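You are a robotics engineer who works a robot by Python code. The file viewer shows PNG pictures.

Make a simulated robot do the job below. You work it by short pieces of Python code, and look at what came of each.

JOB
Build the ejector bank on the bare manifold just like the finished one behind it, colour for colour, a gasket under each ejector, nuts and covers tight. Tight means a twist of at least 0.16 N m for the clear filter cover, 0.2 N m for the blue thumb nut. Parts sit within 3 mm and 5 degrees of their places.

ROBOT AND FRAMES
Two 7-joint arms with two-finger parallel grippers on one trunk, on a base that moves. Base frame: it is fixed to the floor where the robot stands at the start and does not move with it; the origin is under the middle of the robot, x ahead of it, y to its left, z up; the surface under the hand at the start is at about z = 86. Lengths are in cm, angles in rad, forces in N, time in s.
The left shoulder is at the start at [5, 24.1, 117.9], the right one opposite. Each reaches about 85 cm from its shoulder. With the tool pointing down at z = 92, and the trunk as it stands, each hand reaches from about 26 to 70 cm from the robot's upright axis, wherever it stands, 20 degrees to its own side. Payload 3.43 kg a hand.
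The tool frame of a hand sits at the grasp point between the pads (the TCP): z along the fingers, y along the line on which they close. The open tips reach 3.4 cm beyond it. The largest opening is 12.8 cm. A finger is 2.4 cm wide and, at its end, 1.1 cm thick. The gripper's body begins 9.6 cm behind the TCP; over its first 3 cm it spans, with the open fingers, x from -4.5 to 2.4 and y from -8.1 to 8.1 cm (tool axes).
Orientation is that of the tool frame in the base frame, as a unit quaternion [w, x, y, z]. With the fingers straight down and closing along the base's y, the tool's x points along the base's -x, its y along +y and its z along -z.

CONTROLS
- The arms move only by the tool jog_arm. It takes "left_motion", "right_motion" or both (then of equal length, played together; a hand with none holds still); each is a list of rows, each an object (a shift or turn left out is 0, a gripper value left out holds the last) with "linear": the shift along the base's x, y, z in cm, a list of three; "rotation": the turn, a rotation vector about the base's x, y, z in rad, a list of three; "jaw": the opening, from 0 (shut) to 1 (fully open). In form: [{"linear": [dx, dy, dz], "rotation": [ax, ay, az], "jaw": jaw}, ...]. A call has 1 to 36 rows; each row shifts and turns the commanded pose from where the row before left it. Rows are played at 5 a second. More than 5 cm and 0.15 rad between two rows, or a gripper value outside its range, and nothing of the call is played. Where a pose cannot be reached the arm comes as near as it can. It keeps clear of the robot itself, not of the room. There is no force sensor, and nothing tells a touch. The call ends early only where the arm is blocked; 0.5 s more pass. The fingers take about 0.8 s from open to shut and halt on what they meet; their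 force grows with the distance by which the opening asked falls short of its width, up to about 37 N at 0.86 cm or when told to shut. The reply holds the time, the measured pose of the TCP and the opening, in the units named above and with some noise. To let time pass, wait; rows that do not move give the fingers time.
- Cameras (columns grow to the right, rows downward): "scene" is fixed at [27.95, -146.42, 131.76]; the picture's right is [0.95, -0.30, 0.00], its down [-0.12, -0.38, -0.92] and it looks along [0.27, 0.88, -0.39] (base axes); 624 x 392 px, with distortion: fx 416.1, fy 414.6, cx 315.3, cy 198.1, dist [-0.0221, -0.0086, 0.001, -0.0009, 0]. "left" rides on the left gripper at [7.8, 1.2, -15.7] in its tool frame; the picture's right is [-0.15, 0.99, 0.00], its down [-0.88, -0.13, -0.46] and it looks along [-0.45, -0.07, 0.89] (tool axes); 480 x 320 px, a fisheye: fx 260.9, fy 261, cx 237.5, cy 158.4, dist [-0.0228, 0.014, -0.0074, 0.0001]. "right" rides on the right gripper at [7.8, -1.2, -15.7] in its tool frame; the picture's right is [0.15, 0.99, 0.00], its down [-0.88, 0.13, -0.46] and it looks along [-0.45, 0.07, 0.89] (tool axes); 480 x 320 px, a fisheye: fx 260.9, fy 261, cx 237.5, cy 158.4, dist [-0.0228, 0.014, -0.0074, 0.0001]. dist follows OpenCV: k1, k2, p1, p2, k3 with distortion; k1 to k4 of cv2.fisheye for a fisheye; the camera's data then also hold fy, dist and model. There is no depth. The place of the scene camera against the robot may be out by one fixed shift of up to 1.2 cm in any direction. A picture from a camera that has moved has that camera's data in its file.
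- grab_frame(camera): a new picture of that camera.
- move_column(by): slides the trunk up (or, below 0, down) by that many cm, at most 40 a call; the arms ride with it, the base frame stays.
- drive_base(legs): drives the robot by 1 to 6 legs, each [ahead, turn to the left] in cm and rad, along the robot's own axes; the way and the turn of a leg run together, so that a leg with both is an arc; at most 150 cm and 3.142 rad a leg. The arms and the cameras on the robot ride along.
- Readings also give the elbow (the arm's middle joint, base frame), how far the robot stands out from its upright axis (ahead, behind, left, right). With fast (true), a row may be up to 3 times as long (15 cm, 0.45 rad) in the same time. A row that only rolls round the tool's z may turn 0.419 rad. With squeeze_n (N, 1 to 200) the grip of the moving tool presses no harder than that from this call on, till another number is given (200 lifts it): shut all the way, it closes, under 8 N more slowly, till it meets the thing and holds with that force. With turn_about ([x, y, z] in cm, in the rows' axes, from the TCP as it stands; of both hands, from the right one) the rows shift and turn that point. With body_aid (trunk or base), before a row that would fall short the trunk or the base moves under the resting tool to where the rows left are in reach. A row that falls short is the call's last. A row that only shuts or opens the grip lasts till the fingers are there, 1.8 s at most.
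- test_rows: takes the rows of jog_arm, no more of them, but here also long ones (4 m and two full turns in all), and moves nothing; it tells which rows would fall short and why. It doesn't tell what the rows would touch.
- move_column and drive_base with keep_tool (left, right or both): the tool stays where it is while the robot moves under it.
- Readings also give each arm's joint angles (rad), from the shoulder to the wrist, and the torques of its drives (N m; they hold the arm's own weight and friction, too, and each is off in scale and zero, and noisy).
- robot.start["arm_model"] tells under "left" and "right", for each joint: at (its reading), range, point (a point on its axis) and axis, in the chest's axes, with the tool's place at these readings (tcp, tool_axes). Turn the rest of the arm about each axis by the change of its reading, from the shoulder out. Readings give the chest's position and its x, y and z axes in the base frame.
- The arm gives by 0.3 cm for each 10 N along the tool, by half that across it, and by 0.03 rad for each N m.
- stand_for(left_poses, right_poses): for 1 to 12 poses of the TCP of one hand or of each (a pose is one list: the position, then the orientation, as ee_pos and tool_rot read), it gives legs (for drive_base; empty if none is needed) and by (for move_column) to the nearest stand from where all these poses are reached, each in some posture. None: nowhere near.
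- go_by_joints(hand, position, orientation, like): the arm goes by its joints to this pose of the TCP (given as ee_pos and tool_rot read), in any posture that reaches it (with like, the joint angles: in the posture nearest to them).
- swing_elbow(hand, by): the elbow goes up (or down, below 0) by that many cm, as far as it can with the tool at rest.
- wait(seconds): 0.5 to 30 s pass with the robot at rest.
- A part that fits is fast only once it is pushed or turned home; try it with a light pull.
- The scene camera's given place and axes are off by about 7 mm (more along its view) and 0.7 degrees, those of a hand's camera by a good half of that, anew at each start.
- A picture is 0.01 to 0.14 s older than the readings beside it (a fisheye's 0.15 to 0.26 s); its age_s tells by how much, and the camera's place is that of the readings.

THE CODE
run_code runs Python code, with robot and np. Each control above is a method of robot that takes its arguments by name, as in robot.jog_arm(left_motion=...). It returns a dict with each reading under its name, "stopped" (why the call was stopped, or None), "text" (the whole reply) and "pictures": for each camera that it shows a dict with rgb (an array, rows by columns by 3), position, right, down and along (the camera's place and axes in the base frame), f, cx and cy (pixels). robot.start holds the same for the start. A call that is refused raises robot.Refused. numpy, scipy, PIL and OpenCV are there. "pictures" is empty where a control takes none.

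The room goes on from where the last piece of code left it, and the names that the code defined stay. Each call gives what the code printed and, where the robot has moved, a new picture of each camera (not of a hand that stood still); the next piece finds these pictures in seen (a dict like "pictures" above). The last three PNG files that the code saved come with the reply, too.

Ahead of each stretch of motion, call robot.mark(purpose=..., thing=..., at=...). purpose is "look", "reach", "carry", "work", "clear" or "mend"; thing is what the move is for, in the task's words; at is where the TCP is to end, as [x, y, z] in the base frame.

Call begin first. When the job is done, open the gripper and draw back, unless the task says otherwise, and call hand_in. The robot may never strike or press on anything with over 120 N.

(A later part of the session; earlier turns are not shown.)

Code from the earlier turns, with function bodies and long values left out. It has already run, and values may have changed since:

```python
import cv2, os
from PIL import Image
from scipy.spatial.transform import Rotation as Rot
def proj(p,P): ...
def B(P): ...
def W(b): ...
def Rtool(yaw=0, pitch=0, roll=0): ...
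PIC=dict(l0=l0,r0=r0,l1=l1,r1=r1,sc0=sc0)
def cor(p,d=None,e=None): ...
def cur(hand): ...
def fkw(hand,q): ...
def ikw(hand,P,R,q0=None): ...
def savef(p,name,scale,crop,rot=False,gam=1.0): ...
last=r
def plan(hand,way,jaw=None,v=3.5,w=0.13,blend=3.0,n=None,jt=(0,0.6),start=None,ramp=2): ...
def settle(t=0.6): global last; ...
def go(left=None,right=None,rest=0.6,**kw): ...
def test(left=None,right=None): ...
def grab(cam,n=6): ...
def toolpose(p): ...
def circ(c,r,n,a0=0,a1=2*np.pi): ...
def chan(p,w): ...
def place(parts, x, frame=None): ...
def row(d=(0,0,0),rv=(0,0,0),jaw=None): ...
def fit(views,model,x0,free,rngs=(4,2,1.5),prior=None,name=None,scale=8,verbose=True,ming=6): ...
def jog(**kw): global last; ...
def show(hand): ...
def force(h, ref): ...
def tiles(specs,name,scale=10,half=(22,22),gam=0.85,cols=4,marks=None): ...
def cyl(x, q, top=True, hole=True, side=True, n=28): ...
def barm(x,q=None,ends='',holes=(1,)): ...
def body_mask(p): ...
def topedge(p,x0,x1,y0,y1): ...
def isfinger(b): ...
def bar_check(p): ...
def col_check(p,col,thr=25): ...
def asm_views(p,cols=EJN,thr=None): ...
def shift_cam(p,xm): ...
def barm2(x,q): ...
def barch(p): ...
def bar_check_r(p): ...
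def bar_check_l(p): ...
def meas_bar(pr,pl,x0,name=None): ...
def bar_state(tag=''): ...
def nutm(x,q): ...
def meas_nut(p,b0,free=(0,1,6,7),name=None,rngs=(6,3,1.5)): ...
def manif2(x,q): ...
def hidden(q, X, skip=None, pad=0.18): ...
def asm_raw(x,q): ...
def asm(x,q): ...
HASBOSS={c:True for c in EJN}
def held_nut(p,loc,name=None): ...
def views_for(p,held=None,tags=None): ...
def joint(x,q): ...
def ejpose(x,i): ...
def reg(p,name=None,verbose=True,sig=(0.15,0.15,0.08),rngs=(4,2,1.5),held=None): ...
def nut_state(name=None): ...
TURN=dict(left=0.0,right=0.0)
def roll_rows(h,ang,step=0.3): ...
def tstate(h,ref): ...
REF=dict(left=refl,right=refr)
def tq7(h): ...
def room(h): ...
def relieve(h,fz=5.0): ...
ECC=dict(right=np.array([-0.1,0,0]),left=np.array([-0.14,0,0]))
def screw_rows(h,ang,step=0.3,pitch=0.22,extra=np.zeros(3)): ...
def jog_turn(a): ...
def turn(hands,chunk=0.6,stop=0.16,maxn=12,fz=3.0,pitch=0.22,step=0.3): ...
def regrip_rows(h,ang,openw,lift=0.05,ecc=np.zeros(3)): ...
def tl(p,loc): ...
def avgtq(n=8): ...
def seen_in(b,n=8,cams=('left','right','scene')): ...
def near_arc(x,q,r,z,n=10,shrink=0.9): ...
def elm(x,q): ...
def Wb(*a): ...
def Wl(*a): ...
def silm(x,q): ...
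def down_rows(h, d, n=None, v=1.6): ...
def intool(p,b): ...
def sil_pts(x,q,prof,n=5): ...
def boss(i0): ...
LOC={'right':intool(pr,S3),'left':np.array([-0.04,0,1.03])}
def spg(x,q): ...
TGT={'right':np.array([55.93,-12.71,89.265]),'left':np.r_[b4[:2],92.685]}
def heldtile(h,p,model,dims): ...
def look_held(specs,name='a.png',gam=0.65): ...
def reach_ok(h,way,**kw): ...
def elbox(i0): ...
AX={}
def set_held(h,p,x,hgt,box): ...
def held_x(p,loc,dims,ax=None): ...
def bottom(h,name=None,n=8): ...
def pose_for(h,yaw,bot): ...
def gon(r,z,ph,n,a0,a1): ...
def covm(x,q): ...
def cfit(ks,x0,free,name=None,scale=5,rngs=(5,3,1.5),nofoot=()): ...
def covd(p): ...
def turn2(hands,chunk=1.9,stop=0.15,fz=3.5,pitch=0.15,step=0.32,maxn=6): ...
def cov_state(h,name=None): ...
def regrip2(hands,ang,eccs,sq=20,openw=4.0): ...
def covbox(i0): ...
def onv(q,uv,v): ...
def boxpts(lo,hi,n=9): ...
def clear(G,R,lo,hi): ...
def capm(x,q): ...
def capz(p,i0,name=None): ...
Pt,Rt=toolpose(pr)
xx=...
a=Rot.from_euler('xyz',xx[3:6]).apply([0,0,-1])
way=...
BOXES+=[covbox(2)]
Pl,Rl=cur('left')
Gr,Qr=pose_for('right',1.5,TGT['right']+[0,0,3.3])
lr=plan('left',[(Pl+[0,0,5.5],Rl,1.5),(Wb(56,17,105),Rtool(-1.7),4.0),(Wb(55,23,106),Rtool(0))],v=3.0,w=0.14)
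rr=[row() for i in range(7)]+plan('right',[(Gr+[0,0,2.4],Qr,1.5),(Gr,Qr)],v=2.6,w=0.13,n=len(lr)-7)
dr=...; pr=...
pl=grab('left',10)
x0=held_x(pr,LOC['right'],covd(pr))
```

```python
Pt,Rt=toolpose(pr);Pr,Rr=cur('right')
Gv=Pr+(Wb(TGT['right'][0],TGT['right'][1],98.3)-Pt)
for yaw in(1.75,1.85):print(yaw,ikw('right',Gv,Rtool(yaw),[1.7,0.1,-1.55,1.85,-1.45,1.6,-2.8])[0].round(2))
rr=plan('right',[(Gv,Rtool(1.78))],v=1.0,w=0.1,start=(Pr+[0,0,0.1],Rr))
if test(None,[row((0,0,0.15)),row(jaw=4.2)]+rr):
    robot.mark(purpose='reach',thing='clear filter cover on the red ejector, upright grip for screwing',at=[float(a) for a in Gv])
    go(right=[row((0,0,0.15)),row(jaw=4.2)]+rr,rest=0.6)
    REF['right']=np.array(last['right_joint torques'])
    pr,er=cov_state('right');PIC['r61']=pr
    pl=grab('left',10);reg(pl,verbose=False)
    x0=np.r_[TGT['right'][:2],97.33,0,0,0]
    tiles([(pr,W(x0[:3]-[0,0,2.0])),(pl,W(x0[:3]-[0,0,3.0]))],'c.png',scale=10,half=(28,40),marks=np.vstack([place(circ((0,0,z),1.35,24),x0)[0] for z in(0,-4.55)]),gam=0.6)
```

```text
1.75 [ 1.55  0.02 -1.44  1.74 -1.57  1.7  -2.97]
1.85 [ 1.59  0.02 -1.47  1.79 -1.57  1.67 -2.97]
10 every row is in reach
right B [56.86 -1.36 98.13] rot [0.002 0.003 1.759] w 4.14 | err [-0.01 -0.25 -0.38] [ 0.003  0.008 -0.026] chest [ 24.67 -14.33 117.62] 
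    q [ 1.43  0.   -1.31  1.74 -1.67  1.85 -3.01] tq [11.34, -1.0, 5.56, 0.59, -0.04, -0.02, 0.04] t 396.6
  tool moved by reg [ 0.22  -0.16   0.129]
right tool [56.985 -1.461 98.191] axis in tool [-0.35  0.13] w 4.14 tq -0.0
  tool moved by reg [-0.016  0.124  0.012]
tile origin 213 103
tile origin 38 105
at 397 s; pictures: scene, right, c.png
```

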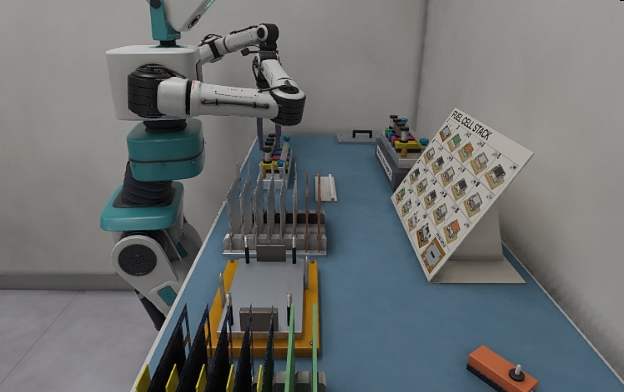

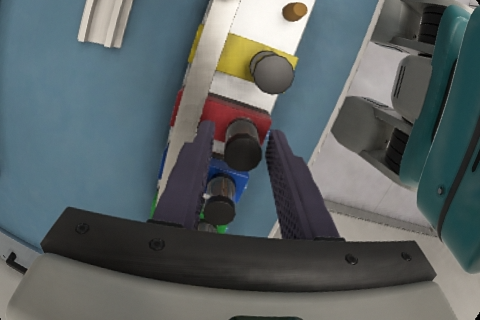

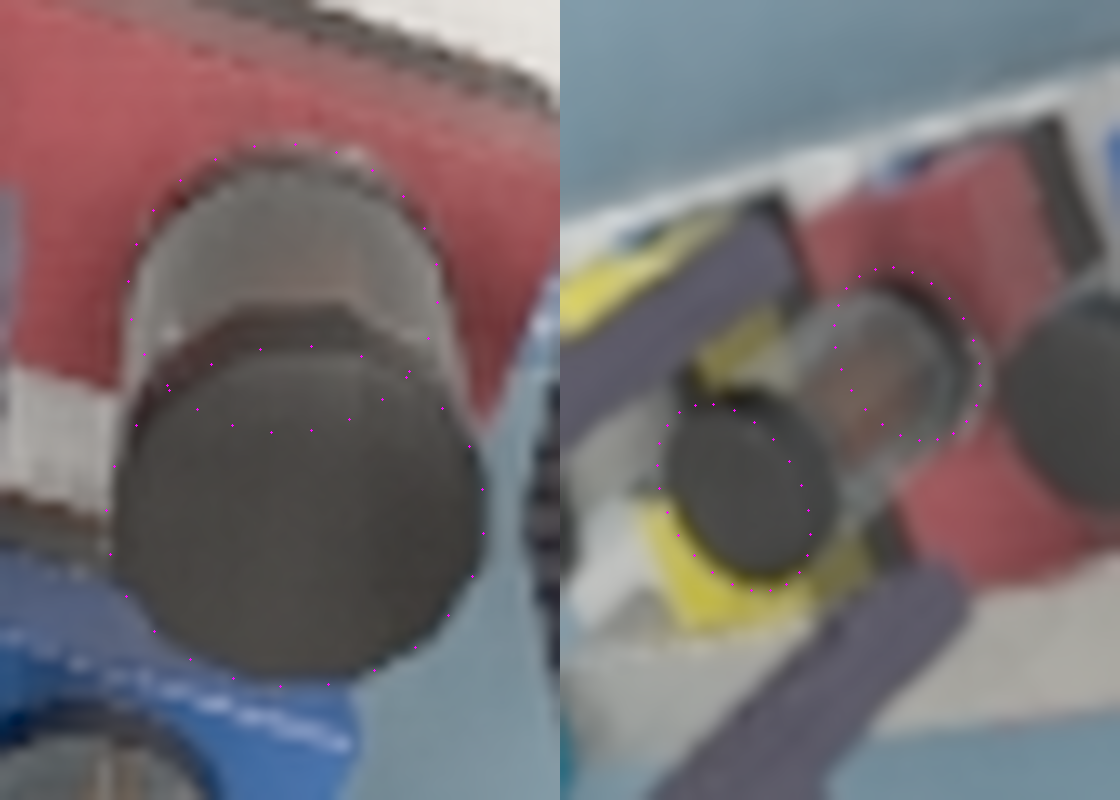

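```python
print(B(np.array(last['right_elbow'])))
go(right=[row((-0.09,0.13,0.03),(0,0,-0.08)),row((-0.09,0.13,0.03),(0,0,-0.08),jaw=3.5)],rest=0.5)
REF['right']=np.array(last['right_joint torques'])
pr,er=cov_state('right')
if np.abs(er).max()<0.2:
    sh=B(cur('right')[1]@np.array([0,er[1],0]))
    jog(right_motion=[row((sh[0],sh[1],0),jaw=0),row(),row(),row(),row()],squeeze_n=20);settle(0.5);show('right')
    pr,er=cov_state('right');print(force('right',REF['right']))
    TURN['right']=0;ECC['right']=np.array([0.7*er[0],0,0]);z0=B(toolpose(pr)[0])[2]
    if abs(last['right_width']-2.67)<0.12:
        robot.mark(purpose='work',thing='screw the clear filter cover on the red ejector',at=[float(a) for a in cur('right')[0]])
        turn2(['right'],chunk=1.9,maxn=3,pitch=0.17,fz=4.0)
        settle(0.5);pr,er=cov_state('right');print('sank',z0-B(toolpose(pr)[0])[2])
        pl=grab('left',10);reg(pl,verbose=False);print([capz(pl,i) for i in(1,2,3)])
```

```text
[ 63.99  -29.388 113.93 ]
right B [56.55 -1.01 98.13] rot [-0.005  0.002  1.623] w 3.49 | err [-0.14 -0.15 -0.44] [ 0.     0.002 -0.002] chest [ 24.75 -14.35 118.05] 
    q [ 1.51  0.   -1.4   1.72 -1.61  1.76 -2.86] tq [11.02, -0.46, 5.69, 0.14, -0.05, 0.01, 0.04] t 398.2
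  tool moved by reg [ 0.175 -0.102  0.078]
right tool [56.655 -1.019 98.212] axis in tool [ 0.12 -0.13] w 3.49 tq -0.0
right B [56.69 -0.93 98.28] rot [-0.003  0.002  1.624] w 2.65 | err [-0.13 -0.08 -0.29] [ 0.001  0.004 -0.001] chest [ 24.81 -14.37 117.75] 
    q [ 1.55  0.01 -1.43  1.72 -1.57  1.72 -2.87] tq [11.21, -0.41, 5.77, -0.1, -0.06, 0.0, 0.05] t 400.0
  tool moved by reg [ 0.14  -0.071  0.023]
right tool [56.764 -1.007 98.275] axis in tool [ 0.12 -0.02] w 2.65 tq 0.01
(array([-0.4, -0.3, -0.3]), array([ 0.07, -0.1 ,  0.01]))
right turned 1.90 z 98.07 q7 -0.965 tq7 0.1 w 2.66 (array([ 3.6, -5. ,  2.4]), array([-0.18, -0.03,  0.06]))
right turned 3.80 z 98.02 q7 0.939 tq7 0.07 w 2.66 (array([-3.5, -4.1,  0.2]), array([-0.18, -0.35,  0.03]))
right turned 5.70 z 98.04 q7 2.836 tq7 0.03 w 2.65 (array([-1.6, -0.5,  2. ]), array([-0.02,  0.19, -0.01]))
  tool moved by reg [ 0.183 -0.092  0.042]
right tool [56.696 -1.077 98.073] axis in tool [ 0.1  -0.04] w 2.65 tq -0.07
sank 0.20227478108198227
  tool moved by reg [-0.023  0.133  0.022]
[np.float64(97.22), np.float64(96.87), np.float64(96.92)]
at 405 s; pictures: scene, right
```

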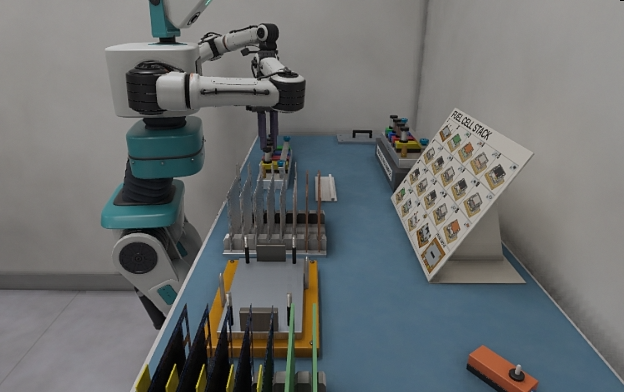

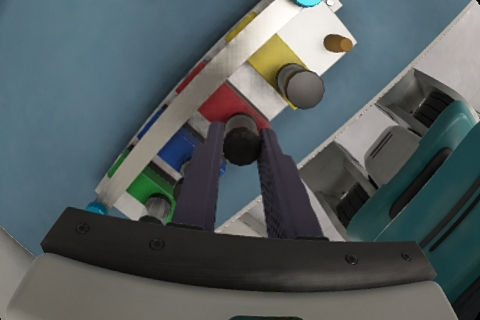

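```python
for k in range(2):
    r=regrip2(['right'],5.62,{'right':er*0.7})
    pr,er=cov_state('right');z0=B(toolpose(pr)[0])[2]
    if r['stopped'] or np.abs(er).max()>0.35 or abs(last['right_width']-2.67)>0.15: print('check');break
    ECC['right']=np.array([0.7*er[0],0,0])
    turn2(['right'],chunk=2.81,step=0.32,maxn=2,pitch=0.17,fz=4.0)
    settle(0.5);pr,er=cov_state('right');print('sank',z0-B(toolpose(pr)[0])[2])
    pl=grab('left',10);reg(pl,verbose=False);print([capz(pl,i) for i in(1,2,3)])
    if tq7('right')>0.13: break
```

```text
right B [56.6  -1.08 97.75] rot [-0.004 -0.003  1.541] w 2.69 | err [-0.21 -0.1  -0.32] [ 0.005  0.002 -0.004] chest [ 24.86 -14.27 118.08] 
    q [ 1.55  0.01 -1.45  1.73 -1.57  1.7  -2.78] tq [10.53, -0.95, 5.9, 0.29, 0.64, -0.16, 0.03] t 410.4
  tool moved by reg [ 0.193 -0.08   0.008]
right tool [56.751 -1.101 97.787] axis in tool [ 0.04 -0.03] w 2.69 tq -0.01
right turned 8.51 z 97.69 q7 0.016 tq7 0.08 w 2.69 (array([ 2.8, -4.8,  4.6]), array([0.04, 0.16, 0.02]))
right turned 11.32 z 97.59 q7 2.833 tq7 0.08 w 2.69 (array([ 1.3, -1.1,  3.7]), array([0.37, 0.15, 0.02]))
  tool moved by reg [ 0.163 -0.105  0.111]
right tool [56.714 -1.131 97.743] axis in tool [ 0.04 -0.05] w 2.69 tq 0.03
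sank 0.04417504305588693
  tool moved by reg [-0.014  0.134  0.022]
[np.float64(97.07), np.float64(96.85), np.float64(96.92)]
right B [56.62 -1.16 97.28] rot [-0.007 -0.001  1.547] w 2.64 | err [-0.26 -0.13 -0.34] [0.    0.003 0.002] chest [ 24.58 -14.28 117.85] 
    q [ 1.56  0.02 -1.47  1.74 -1.57  1.68 -2.79] tq [11.07, -0.04, 5.8, -0.11, 0.01, -0.01, 0.04] t 420.6
  tool moved by reg [ 0.132 -0.116  0.059]
right tool [56.754 -1.248 97.266] axis in tool [-0.12 -0.03] w 2.64 tq -0.0
right turned 14.13 z 97.31 q7 0.019 tq7 0.11 w 2.64 (array([ 0.2, -5.3,  2.4]), array([ 0.18, -0.09,  0.01]))
right turned 16.94 z 97.12 q7 2.836 tq7 0.1 w 2.64 (array([-0.3, -3.9,  1.3]), array([ 0.31, -0.21,  0.  ]))
  tool moved by reg [ 0.231 -0.05   0.149]
right tool [56.819 -1.239 97.195] axis in tool [-0.11 -0.03] w 2.64 tq 0.03
sank 0.07036419827780094
  tool moved by reg [-0.021  0.137  0.026]
[np.float64(96.93), np.float64(96.87), np.float64(96.91)]
at 426 s; pictures: scene, right
```

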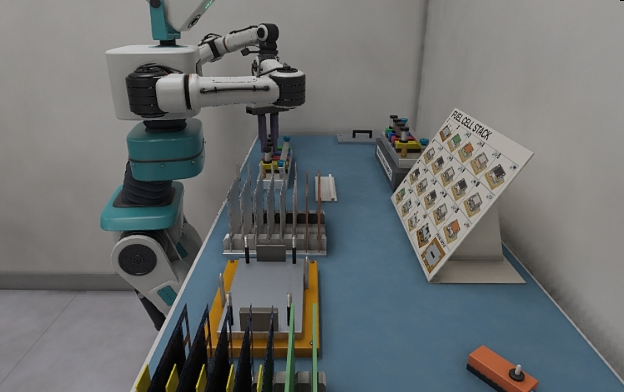

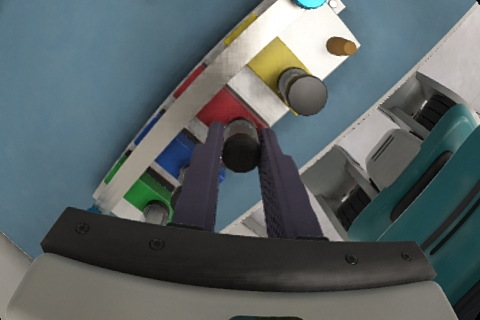

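```python
a=regrip_rows('right',4.19,4.0,lift=0.45,ecc=er*0.7)
a[0]=row((0,0,0.08));a[2]['linear'][2]+=0.2;a[3]['linear'][2]+=0.2
r=jog(right_motion=a[:-2]);REF['right']=np.array(last['right_joint torques'])
r=jog(right_motion=[row(jaw=0)],squeeze_n=20);show('right')
pr,er=cov_state('right')
if not(r['stopped'] or np.abs(er).max()>0.35 or abs(last['right_width']-2.67)>0.15):
    ECC['right']=np.array([0.7*er[0],0,0])
    turn2(['right'],chunk=1.4,step=0.28,maxn=1,pitch=0.17,stop=0.2)
    turn2(['right'],chunk=0.5,step=0.25,maxn=5,pitch=0.17,stop=0.2)
    if tq7('right')>=0.2:
        r=jog(right_motion=screw_rows('right',0.12,0.06,0.0),squeeze_n=26);TURN['right']+=0.12;tstate('right',REF['right']);print(tq7('right'))
pl=grab('left',10);reg(pl,verbose=False);print([capz(pl,i) for i in(1,2,3)])
```

```text
Traceback (most recent call last):
  File "code165", line 3, in <module>
    r=jog(right_motion=a[:-2]);REF['right']=np.array(last['right_joint torques'])
  File "code43", line 5, in jog
    r=robot.jog_arm(**kw); last=r
Refused: row 3 steps farther than a row can; nothing moved
at 426 s; pictures: scene
```

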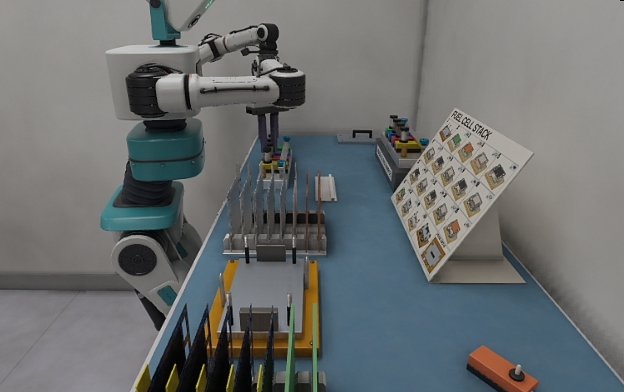

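```python
a=regrip_rows('right',4.19,4.0,lift=0.45,ecc=er*0.7)
a[0]=row((0,0,0.08))
for w in a[2:-2]: w['linear'][2]+=0.35/len(a[2:-2])
try: r=jog(right_motion=a[:-2])
except robot.Refused as ex:
    print(ex);a=regrip_rows('right',4.19,4.0,lift=0.45,ecc=er*0.7);a[0]=row((0,0,0.08));r=jog(right_motion=a[:-2]+[row((0,0,0.35))])
REF['right']=np.array(last['right_joint torques'])
r=jog(right_motion=[row(jaw=0)],squeeze_n=20);show('right')
pr,er=cov_state('right')
if not(r['stopped'] or np.abs(er).max()>0.35 or abs(last['right_width']-2.67)>0.15):
    ECC['right']=np.array([0.7*er[0],0,0])
    turn2(['right'],chunk=1.4,step=0.28,maxn=1,pitch=0.17,stop=0.2)
    turn2(['right'],chunk=0.5,step=0.25,maxn=5,pitch=0.17,stop=0.2)
    if tq7('right')>=0.2:
        r=jog(right_motion=screw_rows('right',0.12,0.06,0.0),squeeze_n=26);TURN['right']+=0.12;tstate('right',REF['right']);print(tq7('right'))
pl=grab('left',10);reg(pl,verbose=False);print([capz(pl,i) for i in(1,2,3)])
```

```text
right B [56.63 -1.19 97.47] rot [-0.011 -0.006  0.115] w 2.65 | err [-0.28 -0.2  -0.3 ] [-0.002  0.002 -0.   ] chest [ 24.71 -14.28 117.75] 
    q [ 1.58  0.01 -1.47  1.73 -1.55  1.68 -1.35] tq [11.19, -0.57, 6.31, -0.25, -0.39, -0.64, 0.07] t 430.1
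  tool moved by reg [-0.024 -0.087 -0.009]
right tool [56.678 -1.119 97.45 ] axis in tool [-0.1  -0.02] w 2.65 tq 0.03
right turned 18.34 z 97.43 q7 0.038 tq7 0.1 w 2.65 (array([ 1.3, -5. ,  1.2]), array([0.04, 0.46, 0.06]))
right turned 18.84 z 97.4 q7 0.532 tq7 0.1 w 2.65 (array([ 0.7, -4.6,  2.9]), array([-0.09,  0.38,  0.07]))
right turned 19.34 z 97.44 q7 1.021 tq7 0.3 w 2.66 (array([ 1.7, -3.8,  2.5]), array([0.25, 0.27, 0.26]))
right turned 19.46 z 97.44 q7 1.145 tq7 0.35 w 2.66 (array([ 3.3, -1. ,  2.3]), array([0.12, 0.17, 0.32]))
0.305
  tool moved by reg [-0.027  0.128  0.013]
Traceback (most recent call last):
  File "code166", line 16, in <module>
    pl=grab('left',10);reg(pl,verbose=False);print([capz(pl,i) for i in(1,2,3)])
                                                    ~~~~^^^^^^
  File "code156", line 2, in capz
    g=fit([(cor(p),chan(p,(-0.4,-0.4,-0.2)))],capm,[*boss(i0)[:2],97.0,0,0,0,1.34,1.4,4.55,0],(2,),name=name,scale=8,rngs=(3,2,1.5),verbose=False);return round(g[2],2)
  File "code38", line 18, in fit
    s=least_squares(f,x[free],loss='cauchy',f_scale=0.35 if rng<3 else 0.8);x[free]=s.x
  File "code38", line 17, in f
    return np.concatenate(out)
           ~~~~~~~~~~~~~~^^^^^
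ValueError: need at least one array to concatenate
at 434 s; pictures: scene, right
```

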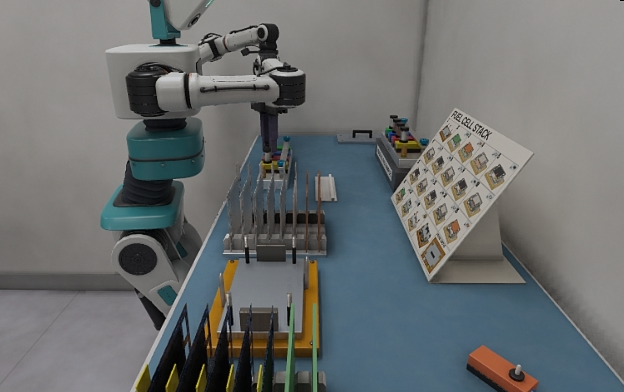

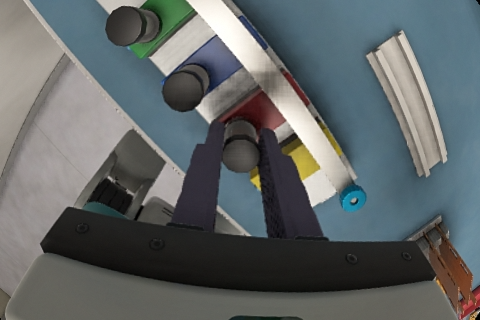

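```python
BOXES+=[covbox(1)];HASBOSS['red']=False
robot.mark(purpose='clear',thing='clear filter cover on the red ejector',at=Wl(53,-19,107))
jog(right_motion=[row(jaw=4.4)]);print(last['right_width'])
Pr,Rr=cur('right')
rr=plan('right',[(Pr+[0,0,6],Rr,1.5),(Wb(53,-19,107),Rtool(-0.15))],v=3.0,w=0.14,jaw=8.0,jt=(0.5,))
if test(None,rr):
    go(right=rr,rest=0.8)
    pr=grab('right',12);pl=grab('left',12);ps=grab('scene',12);PIC['r62']=pr;PIC['l46']=pl
    reg(pr);reg(pl)
    print('caps right cam',[capz(pr,i) for i in range(4)],'left cam',[capz(pl,i) for i in range(4)])
    savef(pr,'a.png',3,(0,0,480,320),gam=0.8);savef(pl,'b.png',6,(0,60,240,220),gam=0.7);savef(ps,'c.png',7,(240,100,440,200),gam=0.7)
```

```text
4.44
21 every row is in reach
right B [ 53.05 -19.17 107.15] rot [-0.002 -0.002 -0.15 ] w 8.03 | err [-0.36 -0.21 -0.25] [ 0.005 -0.002 -0.003] chest [ 24.81 -14.22 118.01] 
    q [ 1.77  0.55 -1.25  2.28 -1.16  1.77 -1.01] tq [9.22, -0.62, 4.41, -2.35, -0.03, -0.02, 0.06] t 440.3
fit n [63, 18, 15, 18, 14] med 0.18 x [58.657  1.829 89.278  0.     0.    -0.001  9.06  33.42   0.262]
  tool moved by reg [ 0.096 -0.024 -0.013]
fit n [61, 16, 14, 19, 22] med 0.20 x [58.734  1.666 89.243  0.     0.    -0.003  9.06  33.42   0.262]
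  tool moved by reg [-0.027  0.131  0.022]
caps right cam [np.float64(97.0), np.float64(96.9), np.float64(96.99), np.float64(96.91)] left cam [np.float64(96.87), np.float64(96.91), np.float64(96.85), np.float64(97.03)]
at 440 s; pictures: scene, right, a.png, b.png, c.png
```

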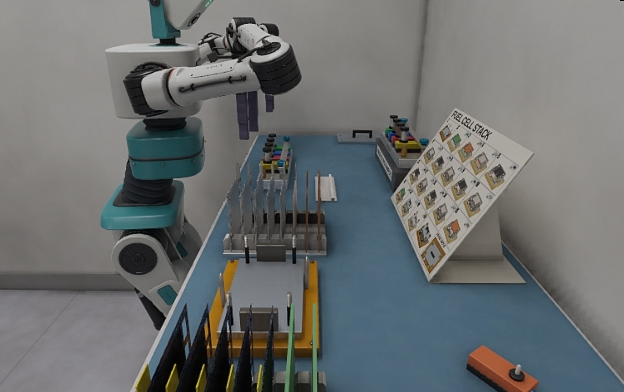

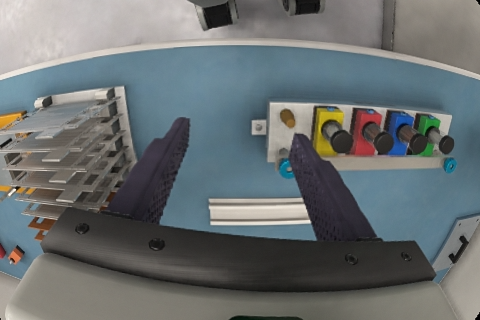

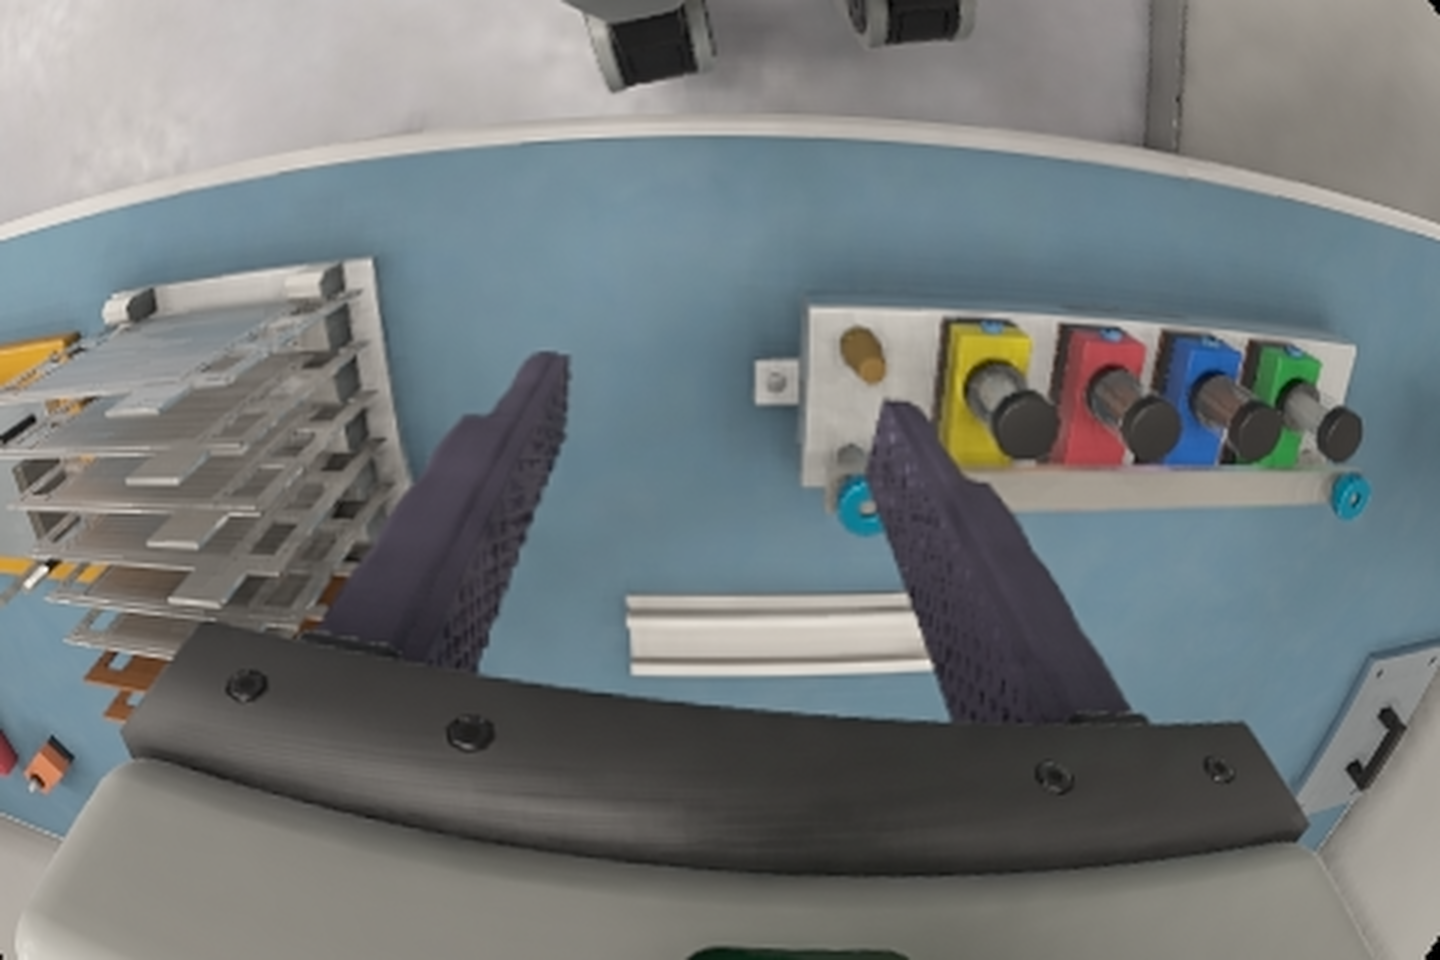

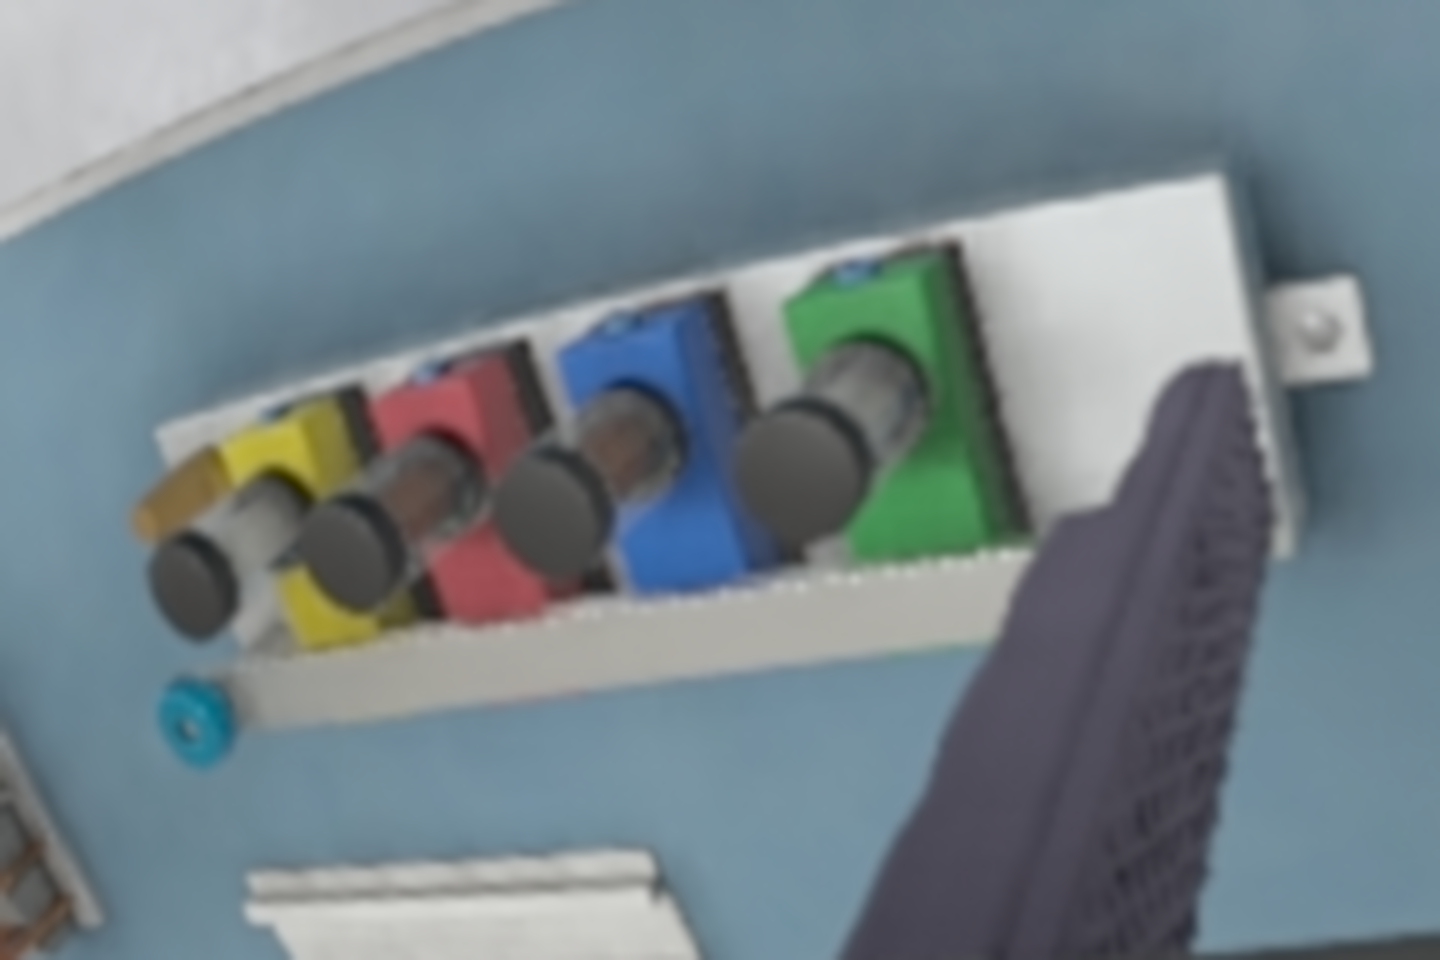

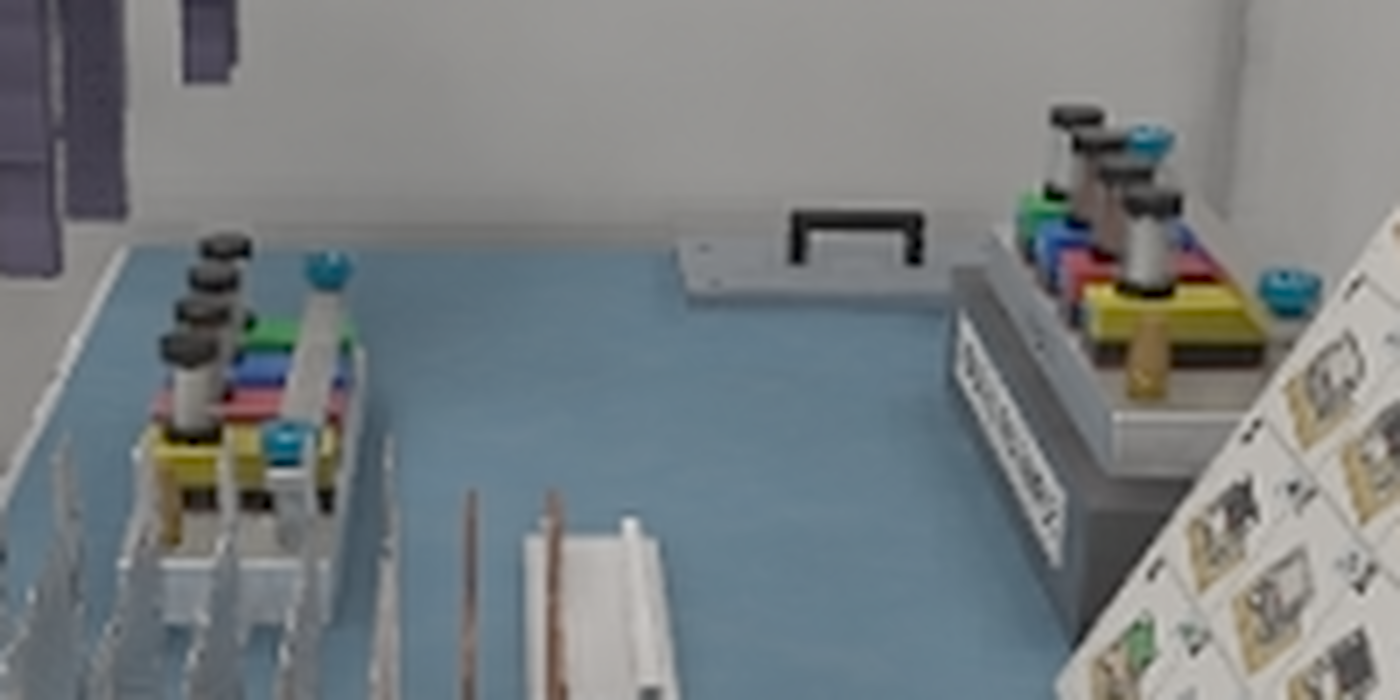

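```python
ks=seen_in([101,2,98],6);
p=PIC['r4'];uv=proj(cor(p),np.array([Wb(u,v,z) for u in(94,108) for v in(-18,21) for z in(90,104)]));print(uv.min(0),uv.max(0))
c0=np.clip(uv.min(0).astype(int),0,None);c1=np.minimum(uv.max(0).astype(int),[480,320])
savef(p,'a.png',5,(*c0,*c1),rot=True,gam=0.75)
savef(pr,'b.png',6,(245,85,470,190),rot=True,gam=0.75)
a=PIC['sc0']['rgb'];b=ps['rgb']
Image.fromarray(cv2.resize(np.vstack([a[110:,180:],b[110:,180:]]).astype(np.uint8),None,fx=2.2,fy=2.2,interpolation=cv2.INTER_CUBIC)).save('c.png')
```

```text
[(48.2, 'r30'), (48.7, 'r32'), (51.8, 'r3'), (51.9, 'r4'), (141.2, 'sc0')]
[173.475 115.381] [382.759 262.024]
at 440 s; pictures: a.png, b.png, c.png
```

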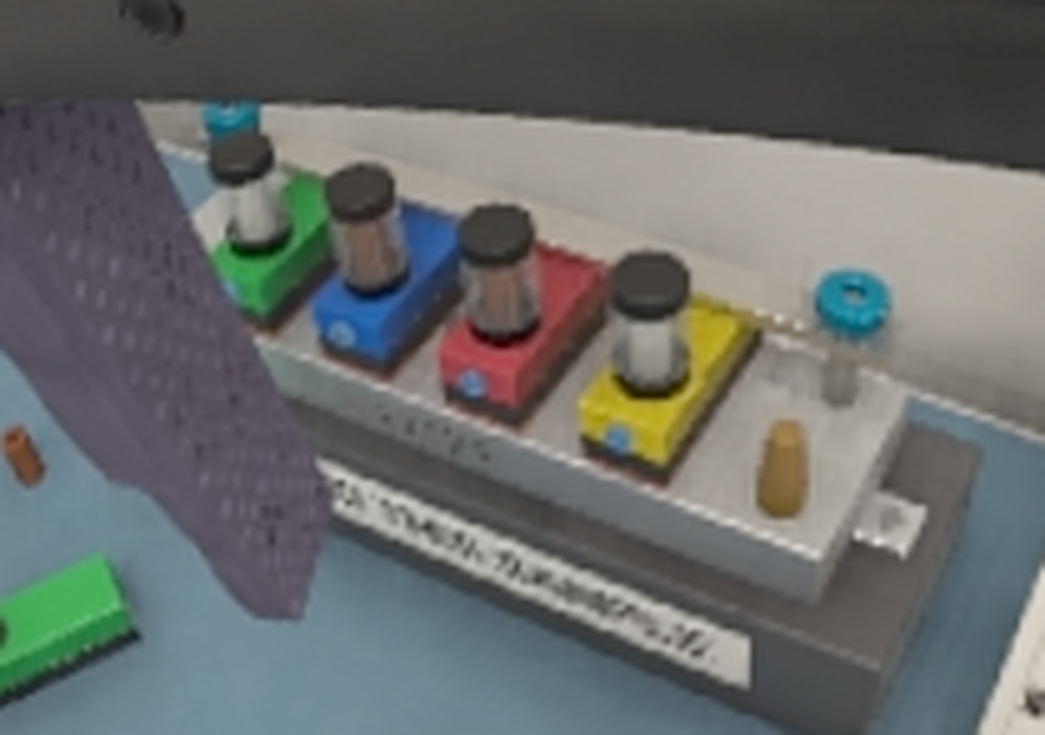

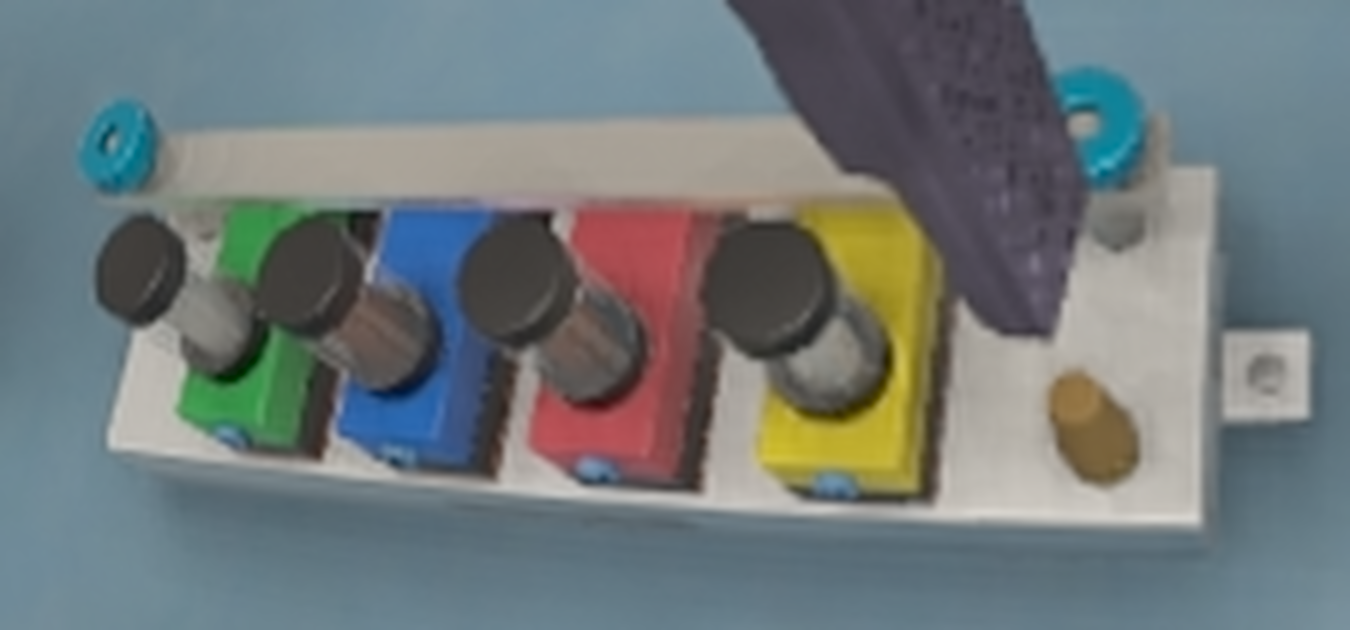

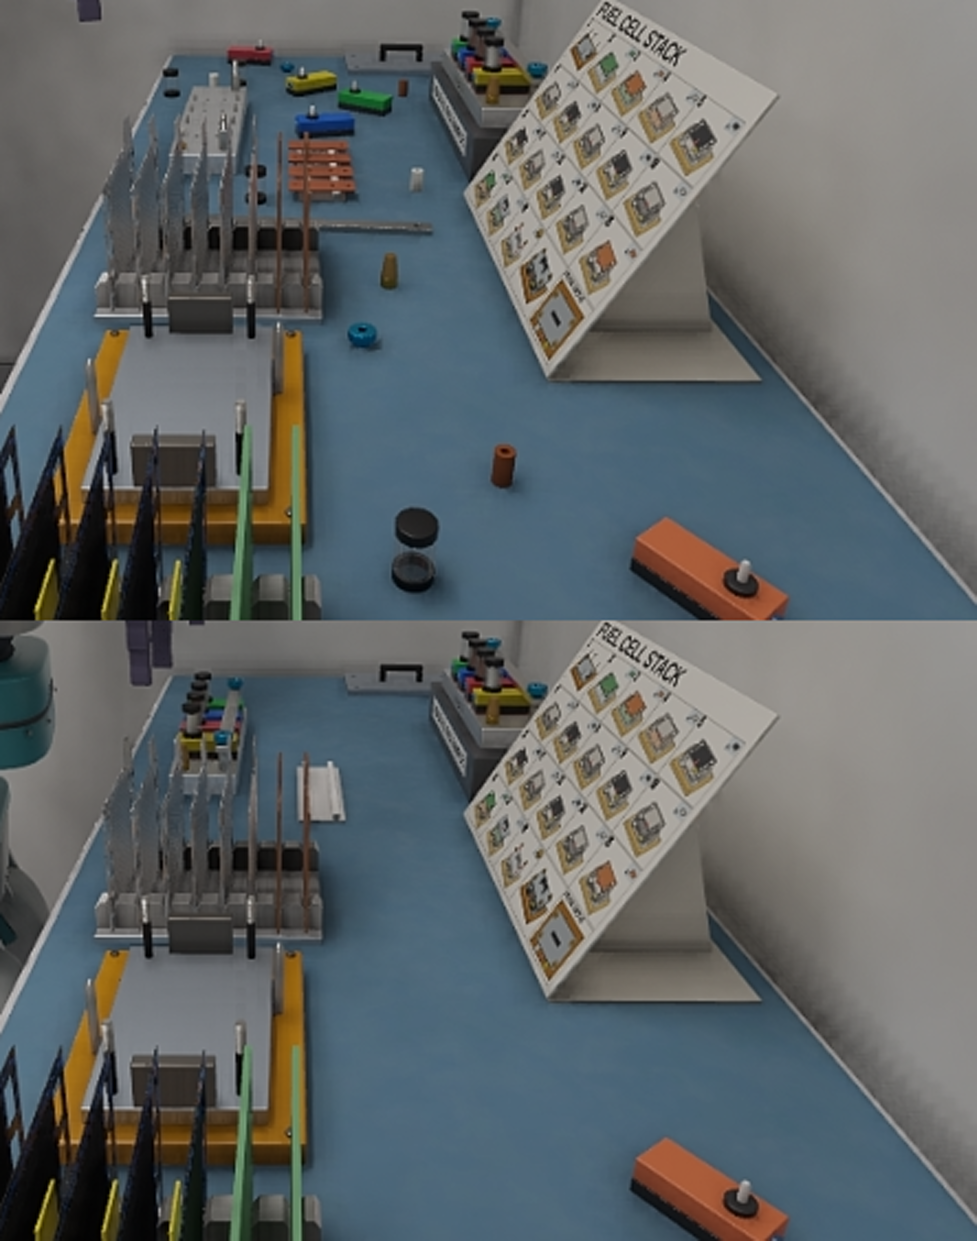

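Request:
hand_in()

```text
Handed in.
```

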